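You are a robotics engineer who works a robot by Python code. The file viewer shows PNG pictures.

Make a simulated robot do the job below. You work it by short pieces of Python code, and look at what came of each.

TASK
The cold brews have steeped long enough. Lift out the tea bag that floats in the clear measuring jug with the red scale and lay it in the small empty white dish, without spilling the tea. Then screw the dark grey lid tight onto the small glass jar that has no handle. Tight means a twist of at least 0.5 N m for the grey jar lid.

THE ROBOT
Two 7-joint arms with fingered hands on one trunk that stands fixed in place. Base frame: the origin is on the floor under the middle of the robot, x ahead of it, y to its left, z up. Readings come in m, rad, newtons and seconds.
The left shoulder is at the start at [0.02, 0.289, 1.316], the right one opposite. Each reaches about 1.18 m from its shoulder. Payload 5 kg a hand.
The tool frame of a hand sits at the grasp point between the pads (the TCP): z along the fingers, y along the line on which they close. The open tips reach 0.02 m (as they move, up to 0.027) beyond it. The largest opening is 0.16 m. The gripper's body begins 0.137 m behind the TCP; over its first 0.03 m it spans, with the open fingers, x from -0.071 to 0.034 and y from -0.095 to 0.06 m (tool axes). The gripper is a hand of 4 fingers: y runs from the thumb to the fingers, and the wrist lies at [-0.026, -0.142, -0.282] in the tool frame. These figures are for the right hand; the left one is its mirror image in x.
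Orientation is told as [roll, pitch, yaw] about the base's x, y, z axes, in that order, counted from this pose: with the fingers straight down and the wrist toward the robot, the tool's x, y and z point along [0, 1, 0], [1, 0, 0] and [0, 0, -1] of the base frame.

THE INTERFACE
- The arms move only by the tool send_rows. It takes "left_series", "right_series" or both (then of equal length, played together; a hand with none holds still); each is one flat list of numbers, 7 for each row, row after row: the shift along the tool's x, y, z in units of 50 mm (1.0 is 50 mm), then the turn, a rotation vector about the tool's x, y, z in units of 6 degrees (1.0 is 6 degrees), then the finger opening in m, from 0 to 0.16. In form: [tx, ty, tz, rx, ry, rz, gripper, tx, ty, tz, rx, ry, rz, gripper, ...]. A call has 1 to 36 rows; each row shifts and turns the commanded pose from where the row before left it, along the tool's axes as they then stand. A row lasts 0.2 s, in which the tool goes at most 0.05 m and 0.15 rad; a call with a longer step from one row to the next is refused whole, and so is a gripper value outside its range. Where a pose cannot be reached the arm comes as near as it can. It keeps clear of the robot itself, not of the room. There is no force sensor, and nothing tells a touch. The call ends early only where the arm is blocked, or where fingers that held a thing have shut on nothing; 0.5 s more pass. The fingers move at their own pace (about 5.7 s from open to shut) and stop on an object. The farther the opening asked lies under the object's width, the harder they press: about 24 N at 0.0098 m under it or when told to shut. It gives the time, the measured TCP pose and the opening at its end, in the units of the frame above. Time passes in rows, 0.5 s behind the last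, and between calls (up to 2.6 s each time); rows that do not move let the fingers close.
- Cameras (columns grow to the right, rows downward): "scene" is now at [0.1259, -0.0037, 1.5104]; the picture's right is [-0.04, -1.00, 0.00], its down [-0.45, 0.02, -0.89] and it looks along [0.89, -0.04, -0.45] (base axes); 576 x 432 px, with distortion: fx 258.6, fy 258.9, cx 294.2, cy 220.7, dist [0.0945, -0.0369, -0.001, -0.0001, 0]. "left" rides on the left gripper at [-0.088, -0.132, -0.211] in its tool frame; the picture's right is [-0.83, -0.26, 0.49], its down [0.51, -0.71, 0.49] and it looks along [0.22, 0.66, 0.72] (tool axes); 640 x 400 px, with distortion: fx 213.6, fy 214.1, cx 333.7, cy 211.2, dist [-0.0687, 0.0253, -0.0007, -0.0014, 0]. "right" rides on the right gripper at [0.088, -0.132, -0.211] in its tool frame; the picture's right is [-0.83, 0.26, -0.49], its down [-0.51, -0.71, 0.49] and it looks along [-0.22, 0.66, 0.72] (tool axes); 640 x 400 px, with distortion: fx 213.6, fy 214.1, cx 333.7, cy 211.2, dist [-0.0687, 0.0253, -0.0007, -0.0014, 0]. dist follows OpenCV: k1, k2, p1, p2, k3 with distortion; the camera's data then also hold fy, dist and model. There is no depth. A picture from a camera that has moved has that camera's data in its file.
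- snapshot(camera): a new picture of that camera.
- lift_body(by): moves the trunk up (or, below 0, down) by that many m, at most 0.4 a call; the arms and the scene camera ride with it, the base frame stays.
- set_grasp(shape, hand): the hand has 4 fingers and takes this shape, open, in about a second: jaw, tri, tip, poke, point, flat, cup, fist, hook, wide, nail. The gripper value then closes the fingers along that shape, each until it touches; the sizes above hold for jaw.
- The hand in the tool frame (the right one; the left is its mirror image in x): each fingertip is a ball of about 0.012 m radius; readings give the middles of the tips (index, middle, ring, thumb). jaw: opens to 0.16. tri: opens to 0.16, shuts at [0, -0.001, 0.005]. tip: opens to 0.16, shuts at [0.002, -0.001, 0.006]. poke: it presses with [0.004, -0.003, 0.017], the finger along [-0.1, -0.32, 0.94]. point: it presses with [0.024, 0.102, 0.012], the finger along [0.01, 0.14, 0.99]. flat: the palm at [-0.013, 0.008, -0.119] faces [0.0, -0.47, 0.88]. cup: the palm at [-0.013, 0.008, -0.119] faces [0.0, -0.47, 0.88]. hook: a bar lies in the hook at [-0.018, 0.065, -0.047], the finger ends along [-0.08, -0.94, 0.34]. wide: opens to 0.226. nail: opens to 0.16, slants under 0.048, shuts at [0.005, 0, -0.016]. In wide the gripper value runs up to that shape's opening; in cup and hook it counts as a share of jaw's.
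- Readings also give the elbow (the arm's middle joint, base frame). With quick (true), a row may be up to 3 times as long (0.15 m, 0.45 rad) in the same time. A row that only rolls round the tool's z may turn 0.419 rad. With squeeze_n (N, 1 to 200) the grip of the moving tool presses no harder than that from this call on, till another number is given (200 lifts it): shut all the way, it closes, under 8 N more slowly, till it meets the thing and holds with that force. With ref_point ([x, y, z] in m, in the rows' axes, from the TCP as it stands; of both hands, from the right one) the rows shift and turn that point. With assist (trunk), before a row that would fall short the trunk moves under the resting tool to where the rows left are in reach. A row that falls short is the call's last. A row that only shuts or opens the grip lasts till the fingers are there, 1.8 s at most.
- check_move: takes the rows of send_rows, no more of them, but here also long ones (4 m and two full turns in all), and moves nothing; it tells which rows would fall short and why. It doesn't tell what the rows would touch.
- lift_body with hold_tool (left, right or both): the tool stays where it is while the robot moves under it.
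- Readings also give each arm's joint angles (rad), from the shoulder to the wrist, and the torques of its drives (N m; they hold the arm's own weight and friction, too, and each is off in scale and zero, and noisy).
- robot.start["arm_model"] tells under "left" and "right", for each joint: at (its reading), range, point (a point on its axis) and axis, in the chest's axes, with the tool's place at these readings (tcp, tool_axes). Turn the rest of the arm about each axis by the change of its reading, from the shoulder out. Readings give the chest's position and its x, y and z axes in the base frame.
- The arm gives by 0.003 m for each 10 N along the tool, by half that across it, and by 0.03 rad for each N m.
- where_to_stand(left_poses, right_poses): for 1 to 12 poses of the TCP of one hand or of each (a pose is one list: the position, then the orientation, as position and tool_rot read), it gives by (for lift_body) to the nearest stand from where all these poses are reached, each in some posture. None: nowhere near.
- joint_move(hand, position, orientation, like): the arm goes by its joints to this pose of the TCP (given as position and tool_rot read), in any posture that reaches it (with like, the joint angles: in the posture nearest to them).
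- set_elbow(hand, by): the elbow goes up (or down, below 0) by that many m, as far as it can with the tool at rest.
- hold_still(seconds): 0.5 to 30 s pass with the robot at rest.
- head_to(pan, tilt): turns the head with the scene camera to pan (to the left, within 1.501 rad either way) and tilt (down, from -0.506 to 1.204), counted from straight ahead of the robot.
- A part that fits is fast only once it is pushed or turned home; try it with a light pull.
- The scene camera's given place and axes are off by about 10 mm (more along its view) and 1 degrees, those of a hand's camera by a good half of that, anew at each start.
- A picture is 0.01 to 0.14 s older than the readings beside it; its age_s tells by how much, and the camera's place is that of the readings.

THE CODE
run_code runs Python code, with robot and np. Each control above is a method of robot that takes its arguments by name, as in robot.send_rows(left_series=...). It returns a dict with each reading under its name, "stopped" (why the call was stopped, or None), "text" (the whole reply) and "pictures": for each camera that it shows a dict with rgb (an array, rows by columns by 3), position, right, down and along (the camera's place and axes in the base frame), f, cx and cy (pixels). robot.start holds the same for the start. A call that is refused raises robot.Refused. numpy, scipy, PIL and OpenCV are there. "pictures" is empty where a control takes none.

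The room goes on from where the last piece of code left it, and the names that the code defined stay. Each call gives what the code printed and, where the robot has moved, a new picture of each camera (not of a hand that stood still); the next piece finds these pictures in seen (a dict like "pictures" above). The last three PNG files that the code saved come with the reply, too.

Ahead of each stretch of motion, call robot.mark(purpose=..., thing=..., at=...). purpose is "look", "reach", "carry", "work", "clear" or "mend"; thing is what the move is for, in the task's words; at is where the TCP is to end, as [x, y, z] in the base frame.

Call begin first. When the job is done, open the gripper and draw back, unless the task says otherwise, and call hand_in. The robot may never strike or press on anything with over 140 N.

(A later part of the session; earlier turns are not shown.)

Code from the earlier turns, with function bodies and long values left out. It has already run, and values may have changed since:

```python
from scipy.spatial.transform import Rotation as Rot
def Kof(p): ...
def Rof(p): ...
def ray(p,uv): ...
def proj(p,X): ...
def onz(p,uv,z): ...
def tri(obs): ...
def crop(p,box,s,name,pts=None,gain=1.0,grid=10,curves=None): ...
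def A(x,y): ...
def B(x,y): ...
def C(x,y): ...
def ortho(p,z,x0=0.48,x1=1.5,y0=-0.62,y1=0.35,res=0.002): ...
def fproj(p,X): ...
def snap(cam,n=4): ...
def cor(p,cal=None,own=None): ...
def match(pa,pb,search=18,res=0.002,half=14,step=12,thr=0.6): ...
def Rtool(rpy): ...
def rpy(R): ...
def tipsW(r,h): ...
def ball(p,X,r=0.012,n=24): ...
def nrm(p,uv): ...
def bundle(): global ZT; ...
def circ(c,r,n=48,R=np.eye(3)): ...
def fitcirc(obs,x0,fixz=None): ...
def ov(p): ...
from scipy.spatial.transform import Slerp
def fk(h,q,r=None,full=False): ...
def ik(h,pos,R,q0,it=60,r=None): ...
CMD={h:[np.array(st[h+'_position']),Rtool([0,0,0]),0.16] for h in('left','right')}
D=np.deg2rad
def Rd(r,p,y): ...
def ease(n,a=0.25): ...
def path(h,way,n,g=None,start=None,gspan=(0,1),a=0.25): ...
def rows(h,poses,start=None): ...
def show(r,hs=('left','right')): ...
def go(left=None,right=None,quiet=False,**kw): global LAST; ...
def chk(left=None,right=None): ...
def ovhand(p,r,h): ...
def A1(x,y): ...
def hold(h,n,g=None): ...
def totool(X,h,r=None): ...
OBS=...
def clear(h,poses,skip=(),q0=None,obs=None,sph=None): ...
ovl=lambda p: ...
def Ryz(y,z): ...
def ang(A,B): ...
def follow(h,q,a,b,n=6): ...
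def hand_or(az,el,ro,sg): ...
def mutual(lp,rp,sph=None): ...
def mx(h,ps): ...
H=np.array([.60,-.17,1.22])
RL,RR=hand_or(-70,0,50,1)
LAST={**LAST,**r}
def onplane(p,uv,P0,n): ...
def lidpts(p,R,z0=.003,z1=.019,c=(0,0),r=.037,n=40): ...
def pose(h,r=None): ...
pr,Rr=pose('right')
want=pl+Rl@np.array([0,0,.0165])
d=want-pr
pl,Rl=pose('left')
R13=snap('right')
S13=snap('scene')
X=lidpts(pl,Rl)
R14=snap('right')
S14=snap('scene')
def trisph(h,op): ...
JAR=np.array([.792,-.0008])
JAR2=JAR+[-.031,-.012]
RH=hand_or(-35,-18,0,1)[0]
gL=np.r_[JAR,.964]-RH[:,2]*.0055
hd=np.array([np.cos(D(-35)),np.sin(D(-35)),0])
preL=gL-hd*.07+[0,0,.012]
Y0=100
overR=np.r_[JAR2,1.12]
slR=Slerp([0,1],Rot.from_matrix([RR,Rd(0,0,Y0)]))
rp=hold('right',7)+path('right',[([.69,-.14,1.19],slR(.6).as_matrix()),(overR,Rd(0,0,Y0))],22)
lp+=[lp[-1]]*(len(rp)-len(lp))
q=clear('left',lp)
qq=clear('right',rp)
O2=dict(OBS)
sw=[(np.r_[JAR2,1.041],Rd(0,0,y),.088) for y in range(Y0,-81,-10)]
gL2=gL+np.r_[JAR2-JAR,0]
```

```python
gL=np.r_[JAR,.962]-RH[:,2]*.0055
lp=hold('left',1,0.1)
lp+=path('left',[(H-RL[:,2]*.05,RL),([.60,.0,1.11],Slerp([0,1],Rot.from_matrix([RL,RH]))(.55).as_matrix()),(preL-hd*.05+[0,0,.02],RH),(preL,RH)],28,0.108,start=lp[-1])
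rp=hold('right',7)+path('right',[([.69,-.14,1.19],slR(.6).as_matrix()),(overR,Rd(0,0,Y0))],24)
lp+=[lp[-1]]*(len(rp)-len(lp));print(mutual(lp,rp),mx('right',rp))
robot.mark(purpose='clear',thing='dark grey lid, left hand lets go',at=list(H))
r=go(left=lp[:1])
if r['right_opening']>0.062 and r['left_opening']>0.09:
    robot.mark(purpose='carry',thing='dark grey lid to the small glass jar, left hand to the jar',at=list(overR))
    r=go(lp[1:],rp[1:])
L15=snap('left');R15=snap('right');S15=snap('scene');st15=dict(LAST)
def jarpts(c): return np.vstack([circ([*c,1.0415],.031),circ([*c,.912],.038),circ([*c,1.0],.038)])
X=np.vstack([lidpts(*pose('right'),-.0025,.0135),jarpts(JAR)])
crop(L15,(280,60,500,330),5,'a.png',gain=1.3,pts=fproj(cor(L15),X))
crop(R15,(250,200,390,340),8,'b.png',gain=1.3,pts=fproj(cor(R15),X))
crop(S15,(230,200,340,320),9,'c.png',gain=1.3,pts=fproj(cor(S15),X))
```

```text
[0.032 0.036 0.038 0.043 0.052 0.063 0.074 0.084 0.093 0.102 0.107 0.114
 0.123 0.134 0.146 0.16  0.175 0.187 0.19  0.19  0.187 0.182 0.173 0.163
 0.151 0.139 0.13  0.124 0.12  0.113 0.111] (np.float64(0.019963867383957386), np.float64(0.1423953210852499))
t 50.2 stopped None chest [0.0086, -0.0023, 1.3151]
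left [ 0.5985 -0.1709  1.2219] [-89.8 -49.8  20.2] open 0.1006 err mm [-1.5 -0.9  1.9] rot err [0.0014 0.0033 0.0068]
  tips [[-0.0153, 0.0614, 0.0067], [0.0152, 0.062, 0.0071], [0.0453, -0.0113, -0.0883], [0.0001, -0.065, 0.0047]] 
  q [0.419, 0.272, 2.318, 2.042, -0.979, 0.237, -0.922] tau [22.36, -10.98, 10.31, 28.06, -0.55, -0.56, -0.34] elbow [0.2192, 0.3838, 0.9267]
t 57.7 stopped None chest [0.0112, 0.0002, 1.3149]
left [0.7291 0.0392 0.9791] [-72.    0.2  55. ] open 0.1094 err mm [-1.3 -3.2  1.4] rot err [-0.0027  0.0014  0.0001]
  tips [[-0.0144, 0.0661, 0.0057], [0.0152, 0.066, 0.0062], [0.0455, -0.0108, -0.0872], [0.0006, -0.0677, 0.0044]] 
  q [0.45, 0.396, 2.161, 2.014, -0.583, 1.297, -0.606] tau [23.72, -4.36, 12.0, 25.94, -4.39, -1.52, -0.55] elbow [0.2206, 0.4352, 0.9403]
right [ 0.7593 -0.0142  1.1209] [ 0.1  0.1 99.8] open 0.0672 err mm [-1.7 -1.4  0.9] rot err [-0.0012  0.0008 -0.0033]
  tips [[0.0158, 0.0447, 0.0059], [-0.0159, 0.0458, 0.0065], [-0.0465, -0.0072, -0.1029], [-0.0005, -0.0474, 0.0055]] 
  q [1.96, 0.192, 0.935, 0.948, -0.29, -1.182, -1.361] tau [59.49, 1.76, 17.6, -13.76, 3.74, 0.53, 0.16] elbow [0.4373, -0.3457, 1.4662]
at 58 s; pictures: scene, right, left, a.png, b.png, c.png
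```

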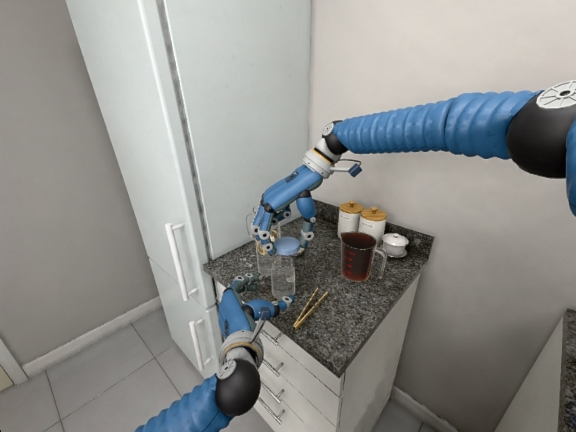

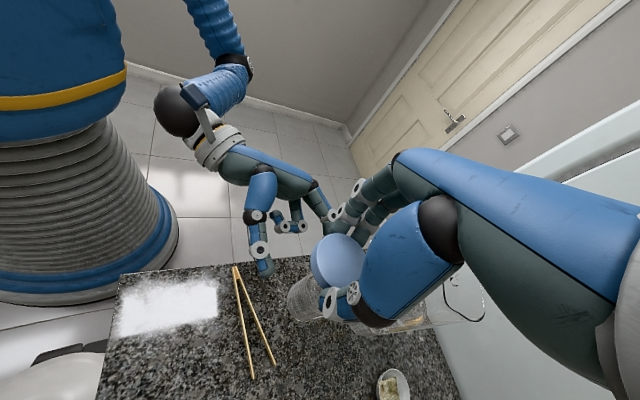

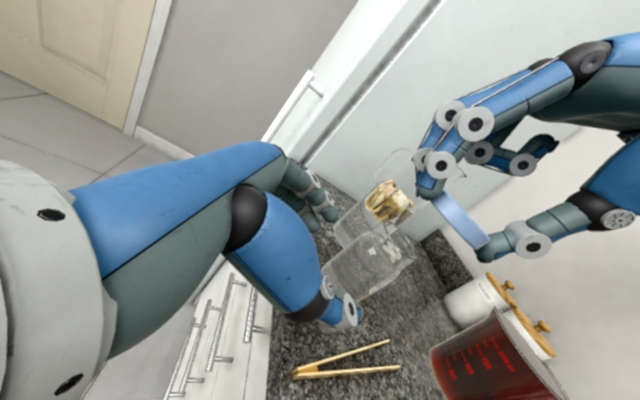

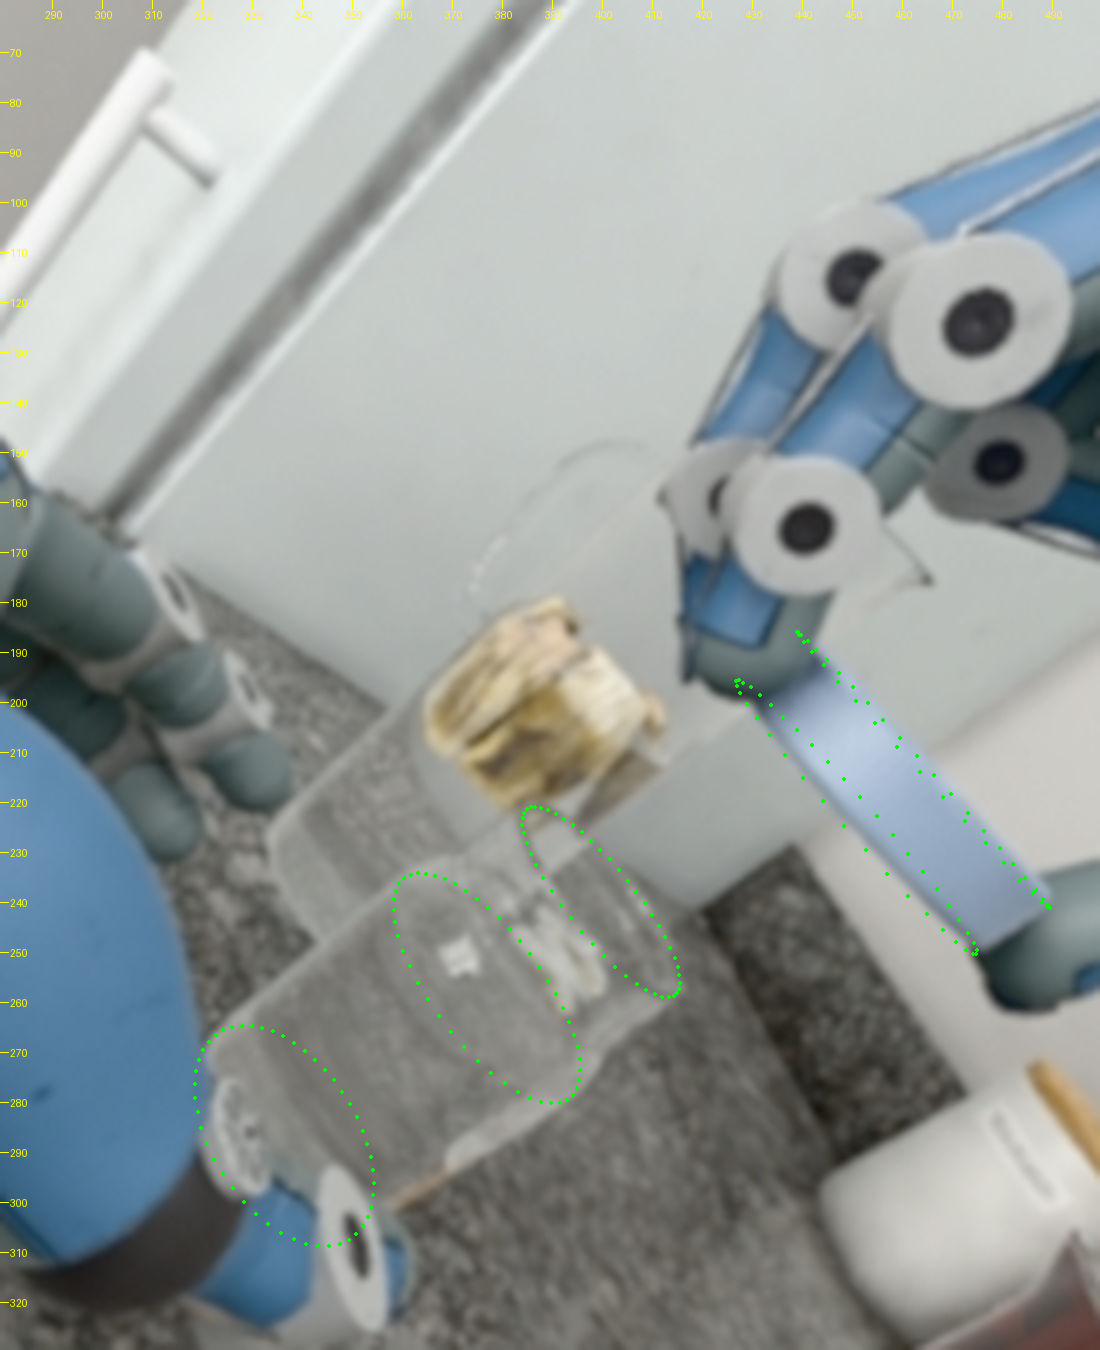

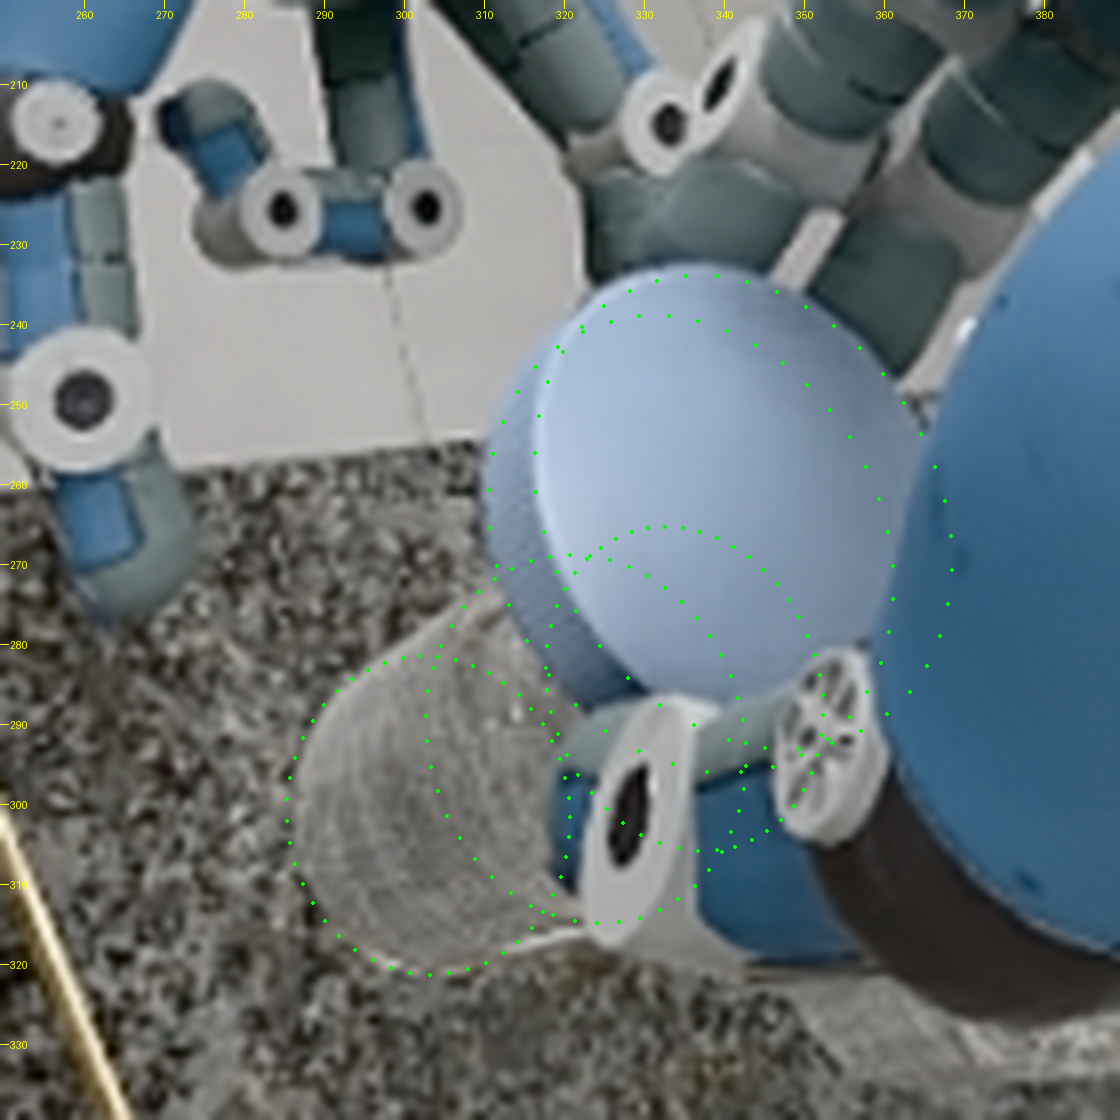

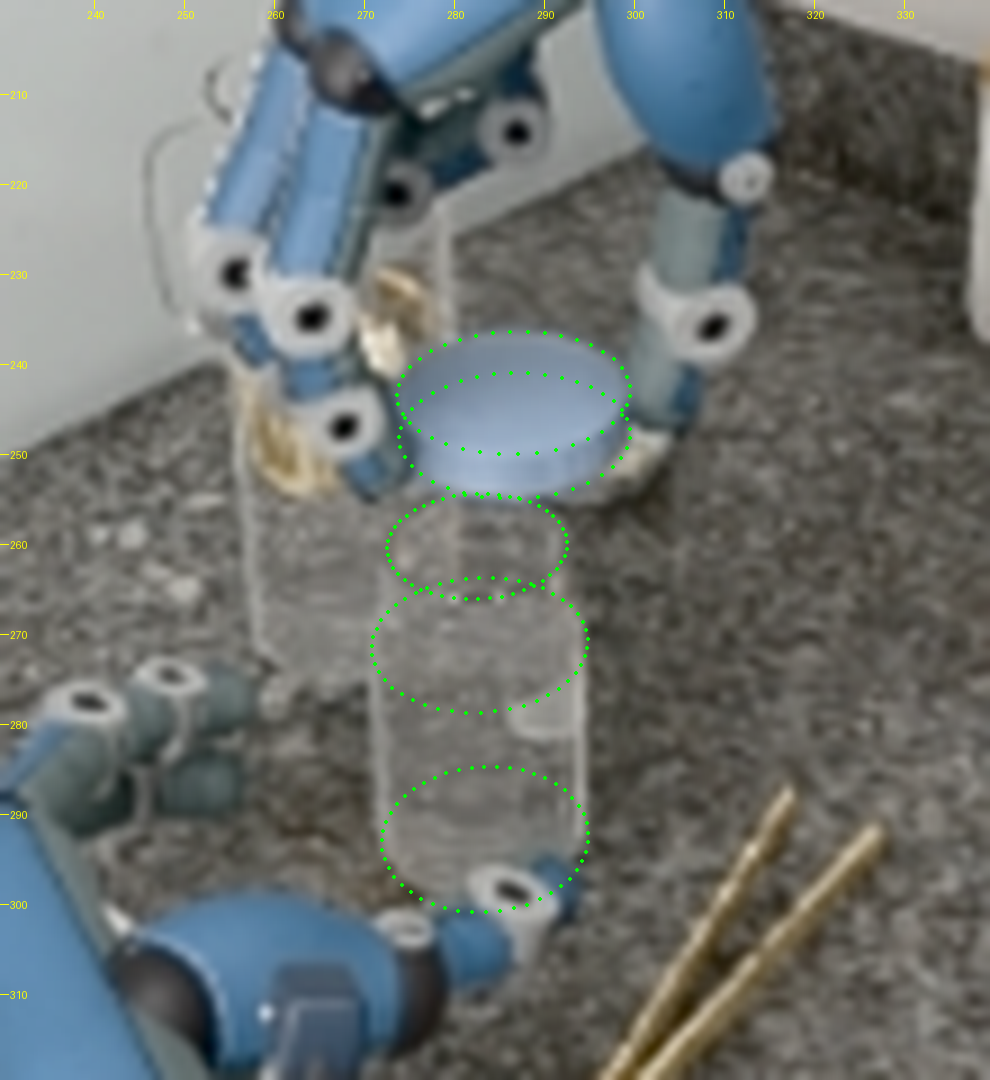

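```python
print(totool(L15['position'],'left'),totool(R15['position'],'right'))
robot.mark(purpose='reach',thing='small glass jar, to hold it',at=list(gL))
r=go(left=path('left',[(gL+[.0018,.002,-.001],RH)],7,0.094),squeeze_n=24)
print(totool([*JAR,.962],'left'),tipsW(LAST,'left')-[*JAR,0])
L16=snap('left');R16=snap('right');S16=snap('scene');print(totool(L16['position'],'left'))
X=jarpts(JAR)
crop(L16,(280,180,460,330),6,'a.png',gain=1.1,pts=fproj(cor(L16),X))
crop(S16,(230,230,340,320),9,'c.png',gain=1.3,pts=fproj(cor(S16),X))
```

```text
[-0.0885 -0.1318 -0.2126] [ 0.0884 -0.1324 -0.2126]
t 59.6 stopped None chest [0.012, 0.0012, 1.3154]
left [0.7866 0.0002 0.9641] [-72.    0.2  55. ] open 0.0946 err mm [-2.9 -4.   1.4] rot err [-0.0027  0.0014  0.0001]
  tips [[-0.0151, 0.0584, 0.007], [0.0159, 0.0583, 0.0061], [0.0452, -0.0109, -0.0873], [0.0004, -0.0608, 0.0051]] 
  q [0.534, 0.291, 2.149, 1.806, -0.583, 1.227, -0.572] tau [27.78, -8.28, 11.75, 25.95, -4.34, -1.38, -0.6] elbow [0.2592, 0.3893, 0.9511]
[0.0004 0.0023 0.0054] [[ 0.0374  0.0424  0.9761]
 [ 0.0287  0.0482  0.9469]
 [-0.0911  0.0477  0.9481]
 [-0.0364 -0.0515  0.9623]]
[-0.0868 -0.1311 -0.212 ]
at 60 s; pictures: scene, left, a.png, c.png
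```

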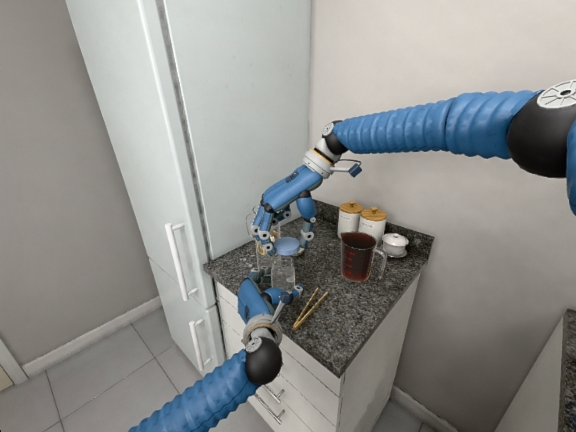

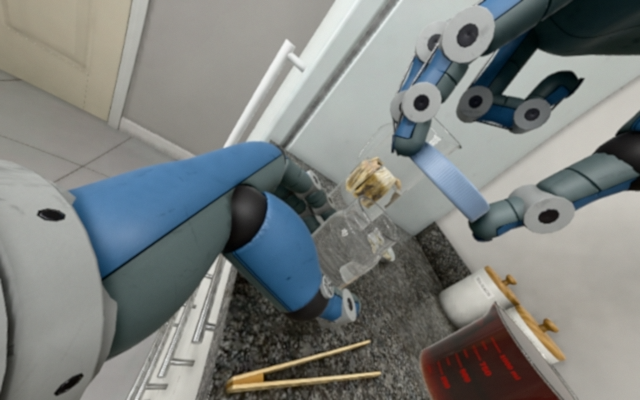

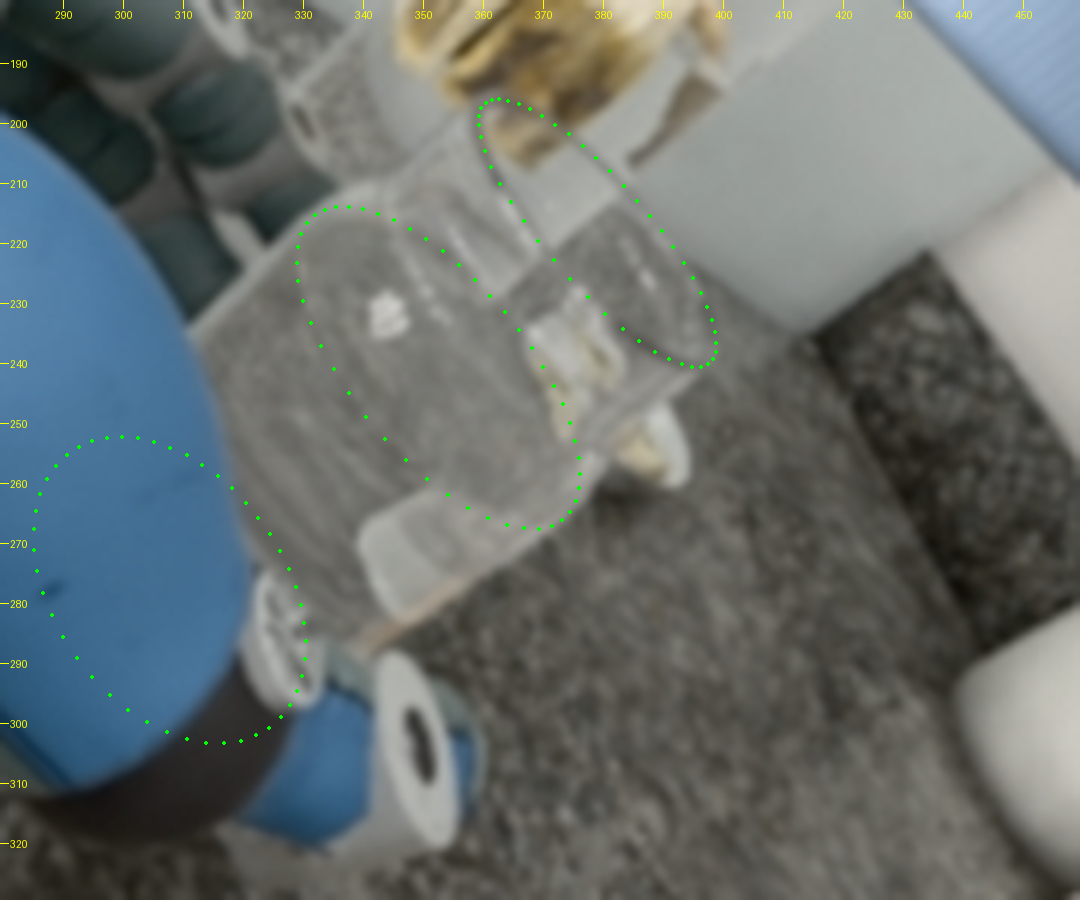

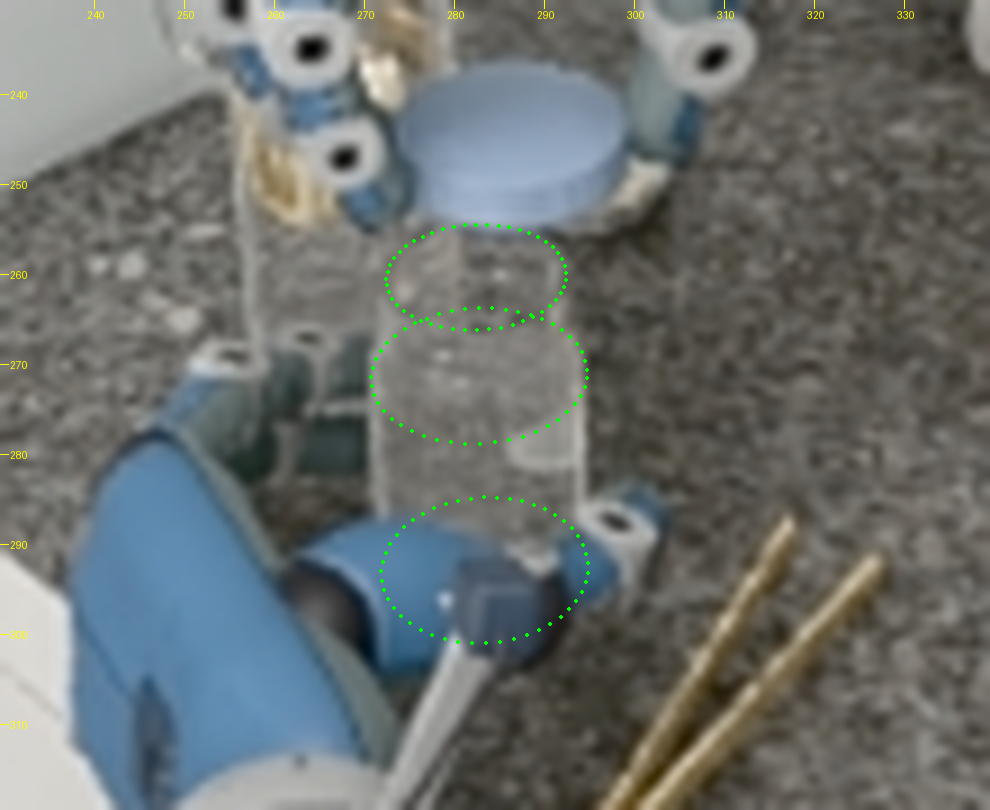

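```python
p=CMD['left'][0]+RH[:,1]*.0025
r=go(left=[(p,RH,.055),(p,RH,.055),(p,RH,.055)],squeeze_n=24)
print(totool([*JAR,.962],'left'),tipsW(LAST,'left')-[*JAR,0])
L17=snap('left');R17=snap('right');st17=dict(LAST);print(totool(L17['position'],'left'))
crop(L17,(280,180,460,330),6,'a.png',gain=1.1,pts=fproj(cor(L17),X))
crop(R17,(250,200,390,340),6,'b.png',gain=1.3,pts=fproj(cor(R17),X))
```

```text
t 60.9 stopped None chest [0.0122, 0.0013, 1.3154]
left [0.7894 0.0043 0.964 ] [-71.9   0.2  55. ] open 0.069 err mm [-1.5 -1.9  1.3] rot err [-0.0015  0.0031  0.0001]
  tips [[-0.0159, 0.0461, 0.0063], [0.0152, 0.0472, 0.0062], [0.0453, -0.0108, -0.0958], [-0.0001, -0.0503, 0.0033]] 
  q [0.538, 0.295, 2.15, 1.805, -0.576, 1.223, -0.572] tau [27.5, -7.78, 11.6, 27.17, -4.17, -1.61, -0.59] elbow [0.2611, 0.3911, 0.9516]
[ 0.0003 -0.0027  0.0054] [[ 0.0328  0.0366  0.977 ]
 [ 0.0254  0.0431  0.9475]
 [-0.0949  0.0565  0.9507]
 [-0.0289 -0.0379  0.9632]]
[-0.0871 -0.1328 -0.2094]
at 61 s; pictures: scene, left, a.png, b.png
```

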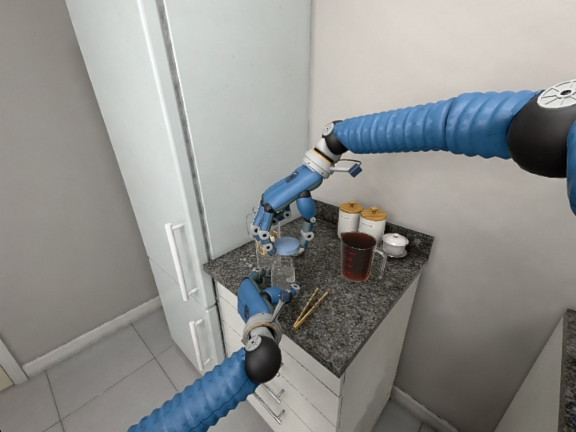

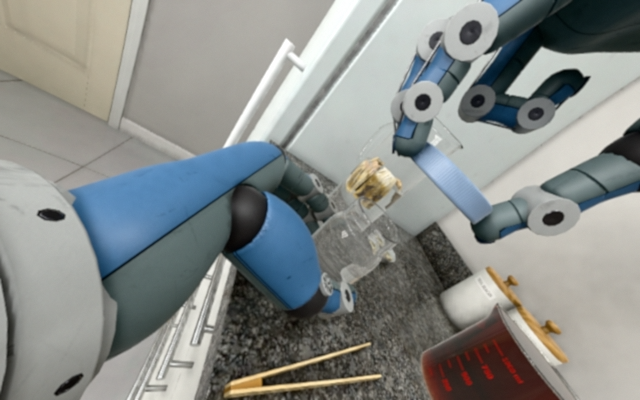

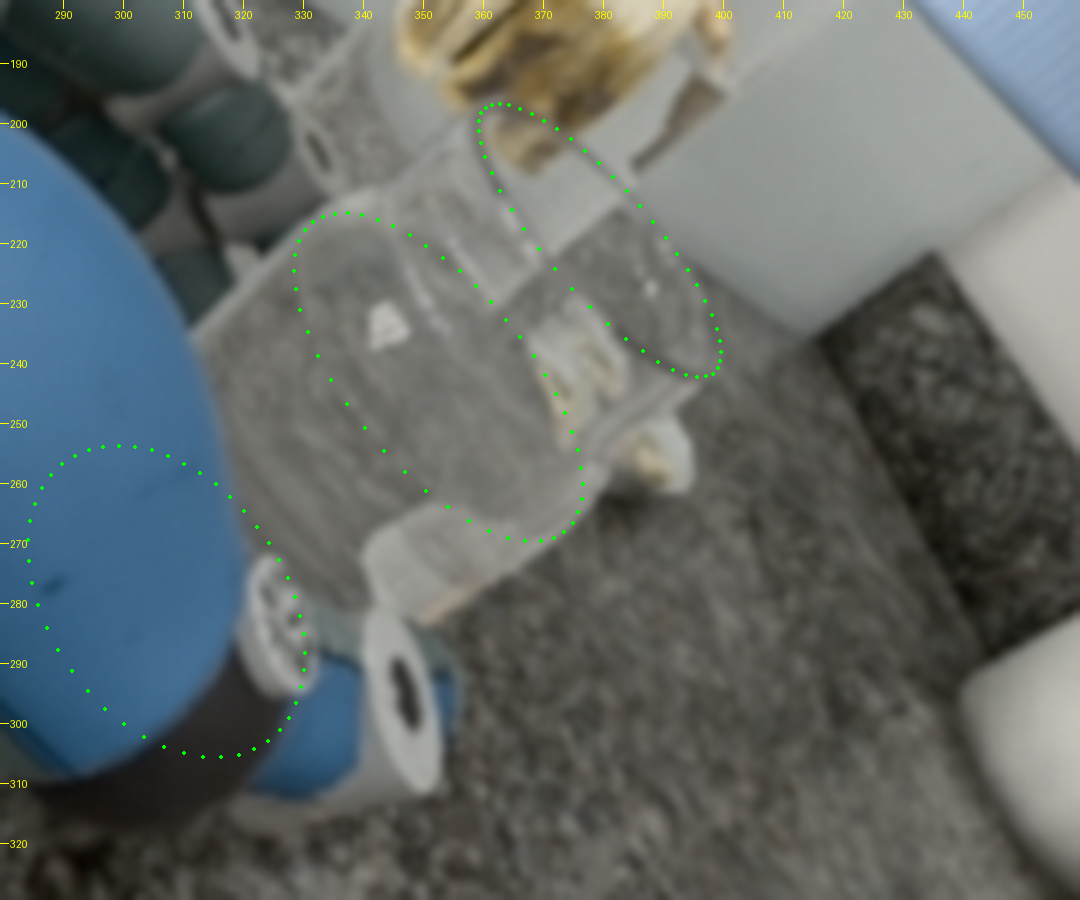

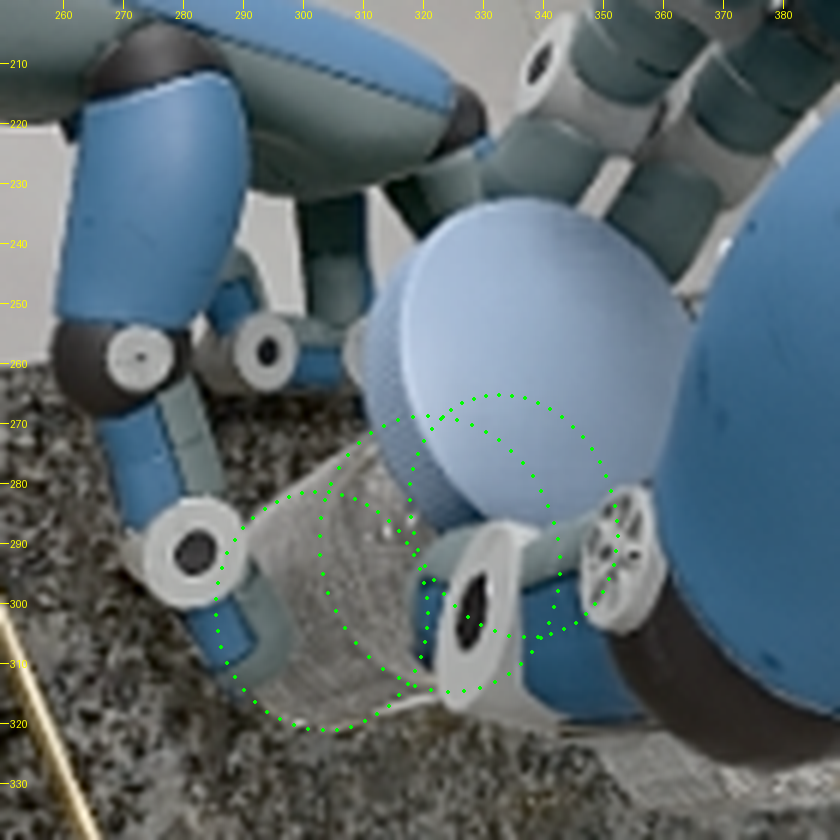

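```python
lp=path('left',[(CMD['left'][0]+np.r_[JAR2-JAR,0],RH)],7);lp+=[lp[-1]]*3
rp=hold('right',3)+path('right',[(np.r_[JAR2+[.0017,.0012],1.066],Rd(0,0,Y0))],7)
robot.mark(purpose='carry',thing='dark grey lid onto the small glass jar',at=[*JAR2,1.045])
r=go(lp,rp)
L18=snap('left');R18=snap('right');S18=snap('scene');st18=dict(LAST)
print(totool(L18['position'],'left'),totool(R18['position'],'right'))
print('left moved',np.array(LAST['left_position'])-st17['left_position'],L18['position']-L17['position'])
X=np.vstack([lidpts(*pose('right'),-.0025,.0135),jarpts(JAR2)])
crop(L18,(320,160,440,280),9,'a.png',gain=1.1,pts=fproj(cor(L18),X))
crop(R18,(260,210,380,320),9,'b.png',gain=1.3,pts=fproj(cor(R18),X))
crop(S18,(255,235,320,315),13,'c.png',gain=1.3,pts=fproj(cor(S18),X))
```

```text
t 63.4 stopped None chest [0.0119, 0.0013, 1.3152]
left [ 0.7574 -0.0074  0.9625] [-72.    0.2  55.2] open 0.0684 err mm [-2.5 -1.6 -0.2] rot err [-0.0035  0.002   0.0031]
  tips [[-0.0159, 0.0461, 0.0063], [0.0154, 0.0454, 0.006], [0.0452, -0.0075, -0.1033], [0.0, -0.0501, 0.0053]] 
  q [0.501, 0.288, 2.128, 1.864, -0.613, 1.276, -0.579] tau [25.59, -9.83, 10.65, 27.03, -4.49, -1.8, -0.54] elbow [0.2467, 0.3893, 0.9404]
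right [ 0.7596 -0.0124  1.0682] [ 0.2  0.1 99.8] open 0.0672 err mm [-3.1 -0.8  2.2] rot err [-0.0015  0.0028 -0.0033]
  tips [[0.0158, 0.0447, 0.0059], [-0.0159, 0.0458, 0.0065], [-0.0465, -0.0072, -0.1029], [-0.0005, -0.0474, 0.0055]] 
  q [1.902, 0.192, 0.918, 0.967, -0.298, -1.119, -1.396] tau [61.14, 1.57, 17.65, -13.05, 3.5, 0.54, 0.12] elbow [0.448, -0.3464, 1.4397]
[-0.0901 -0.1305 -0.211 ] [ 0.0894 -0.1319 -0.2104]
left moved [-0.032  -0.0117 -0.0015] [-0.0313 -0.0098  0.0017]
at 63 s; pictures: scene, right, left, a.png, b.png, c.png
```

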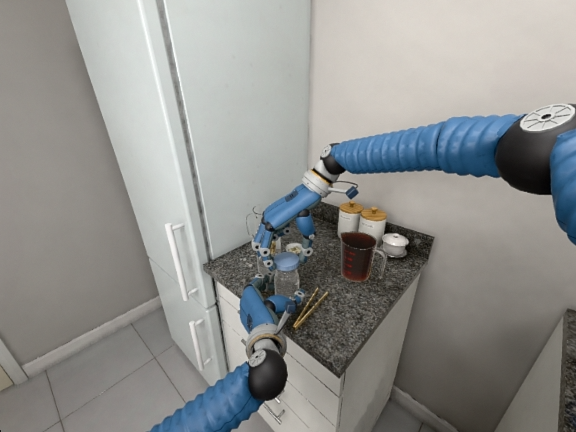

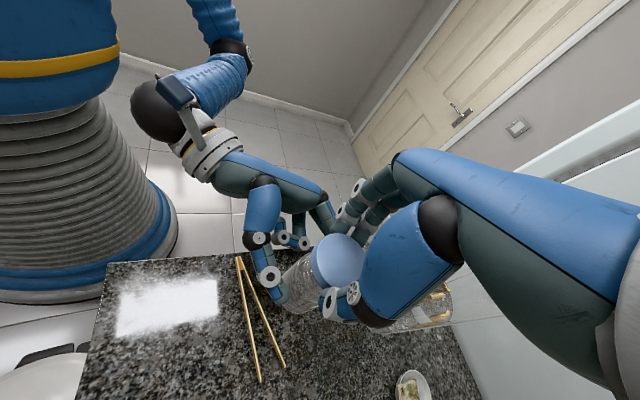

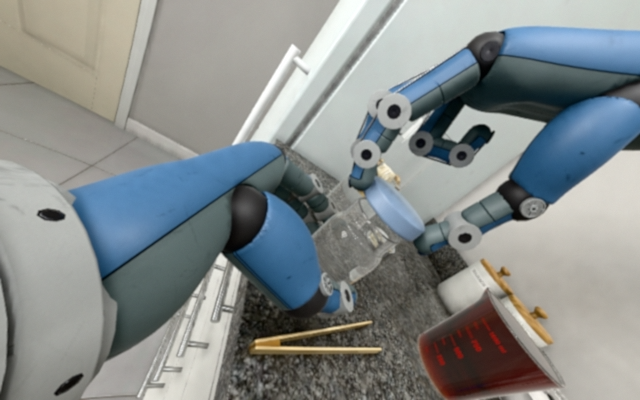

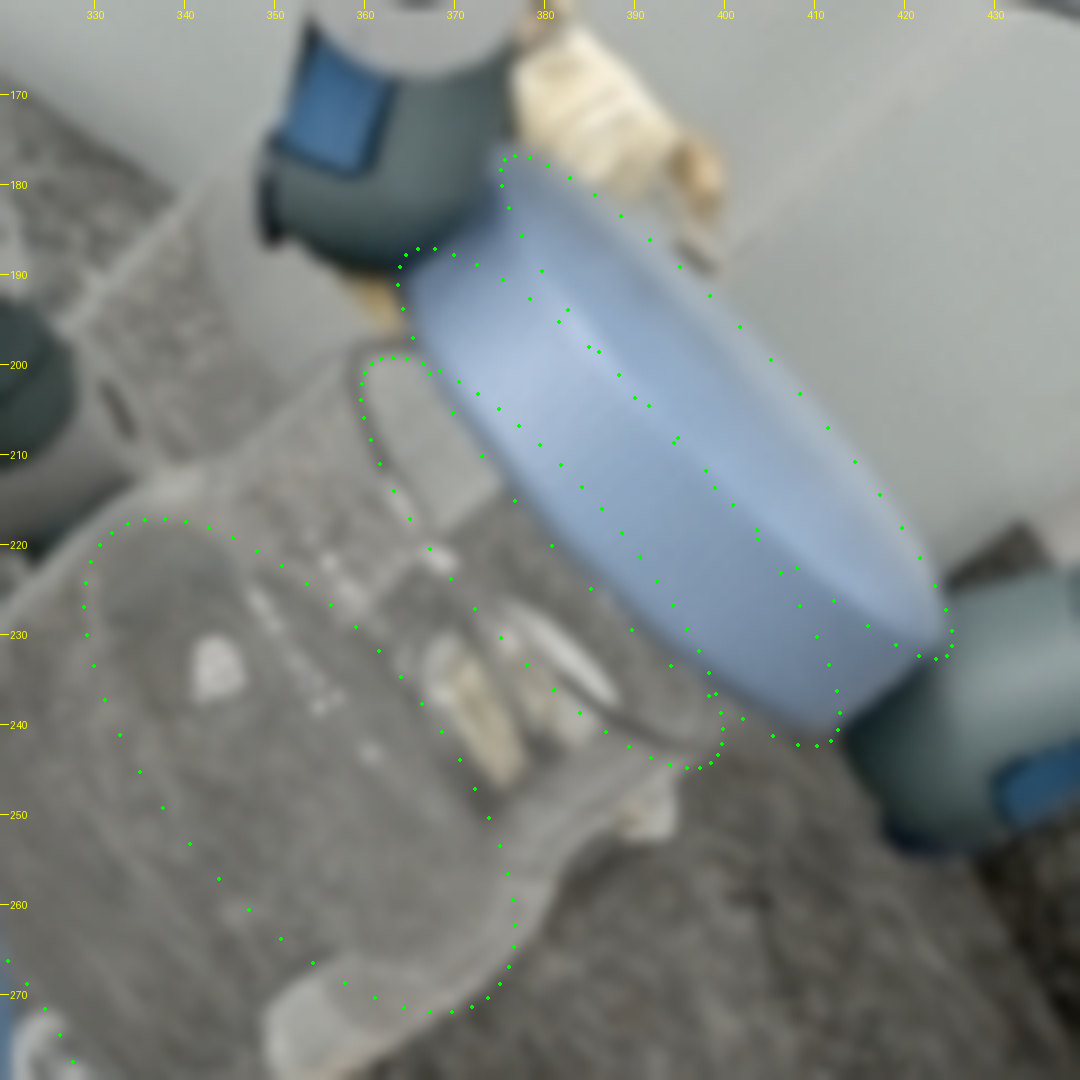

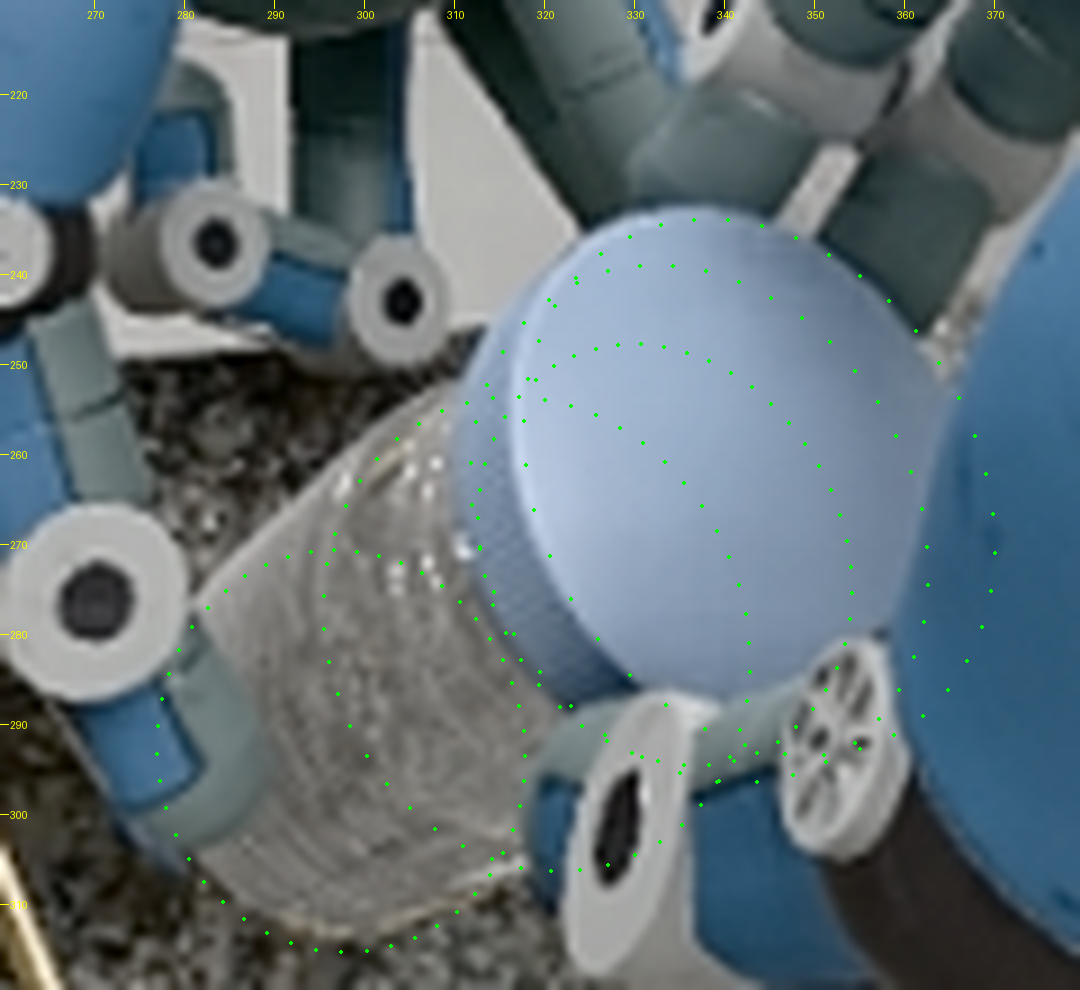

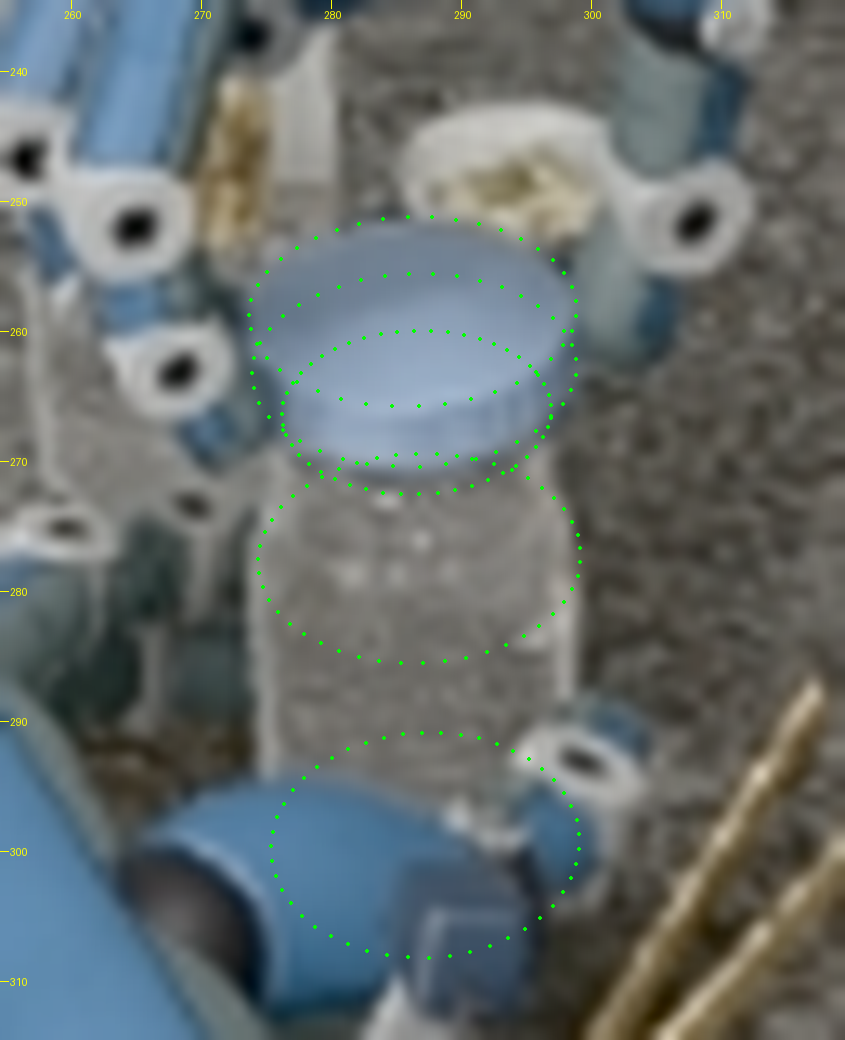

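```python
def wrench(h,r0,r1):
    q=np.array(r1[h+'_joint angles']);p,R,P,Ax=fk(h,q,r1,True);J=np.vstack([np.cross(Ax,p-P).T,Ax.T])
    dt=np.array(r1[h+'_joint torques'])-r0[h+'_joint torques'];sg=np.array([1,1,.6,.6,.2,.15,.1])
    A_=np.vstack([J.T/sg[:,None],np.diag([1/10,1/10,1/30,1/.2,1/.2,1/1.])]);return np.linalg.lstsq(A_,np.r_[dt/sg,np.zeros(6)],rcond=None)[0].round(2)
AX=CMD['right'][0][:2]+[.0017,.0011]
r=go(right=path('right',[(np.r_[AX,1.058],Rd(0,0,Y0)),(np.r_[AX,1.0425],Rd(0,0,Y0))],7))
print(wrench('right',st18,LAST),wrench('left',st18,LAST))
L19=snap('left');R19=snap('right');S19=snap('scene');st19=dict(LAST)
print(totool(L19['position'],'left'),totool(R19['position'],'right'))
X=np.vstack([lidpts(*pose('right'),-.0025,.0135),jarpts(JAR2+[0,.001])])
crop(L19,(320,160,440,280),9,'a.png',gain=1.1,pts=fproj(cor(L19),X))
crop(R19,(260,210,380,320),9,'b.png',gain=1.3,pts=fproj(cor(R19),X))
crop(S19,(255,235,320,315),13,'c.png',gain=1.3)
```

```text
t 65.0 stopped None chest [0.0106, 0.0004, 1.3159]
right [ 0.7618 -0.0107  1.0482] [ 0.1  0.1 99.8] open 0.0674 err mm [-2.6 -0.2  5.7] rot err [-0.0012  0.0008 -0.0033]
  tips [[0.0158, 0.0447, 0.0059], [-0.0163, 0.0447, 0.0042], [-0.0465, -0.0072, -0.1029], [0.0002, -0.0477, 0.005]] 
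  q [1.874, 0.187, 0.915, 0.958, -0.298, -1.101, -1.412] tau [55.68, -0.17, 16.23, -11.37, 3.17, 1.04, -0.03] elbow [0.4495, -0.3442, 1.4276]
[ 0.78  2.77 -7.13  0.04  0.01  0.02] [-1.7  -1.7   1.08  0.   -0.01  0.44]
[-0.0902 -0.1306 -0.211 ] [ 0.0887 -0.1337 -0.2089]
at 65 s; pictures: scene, right, a.png, b.png, c.png
```

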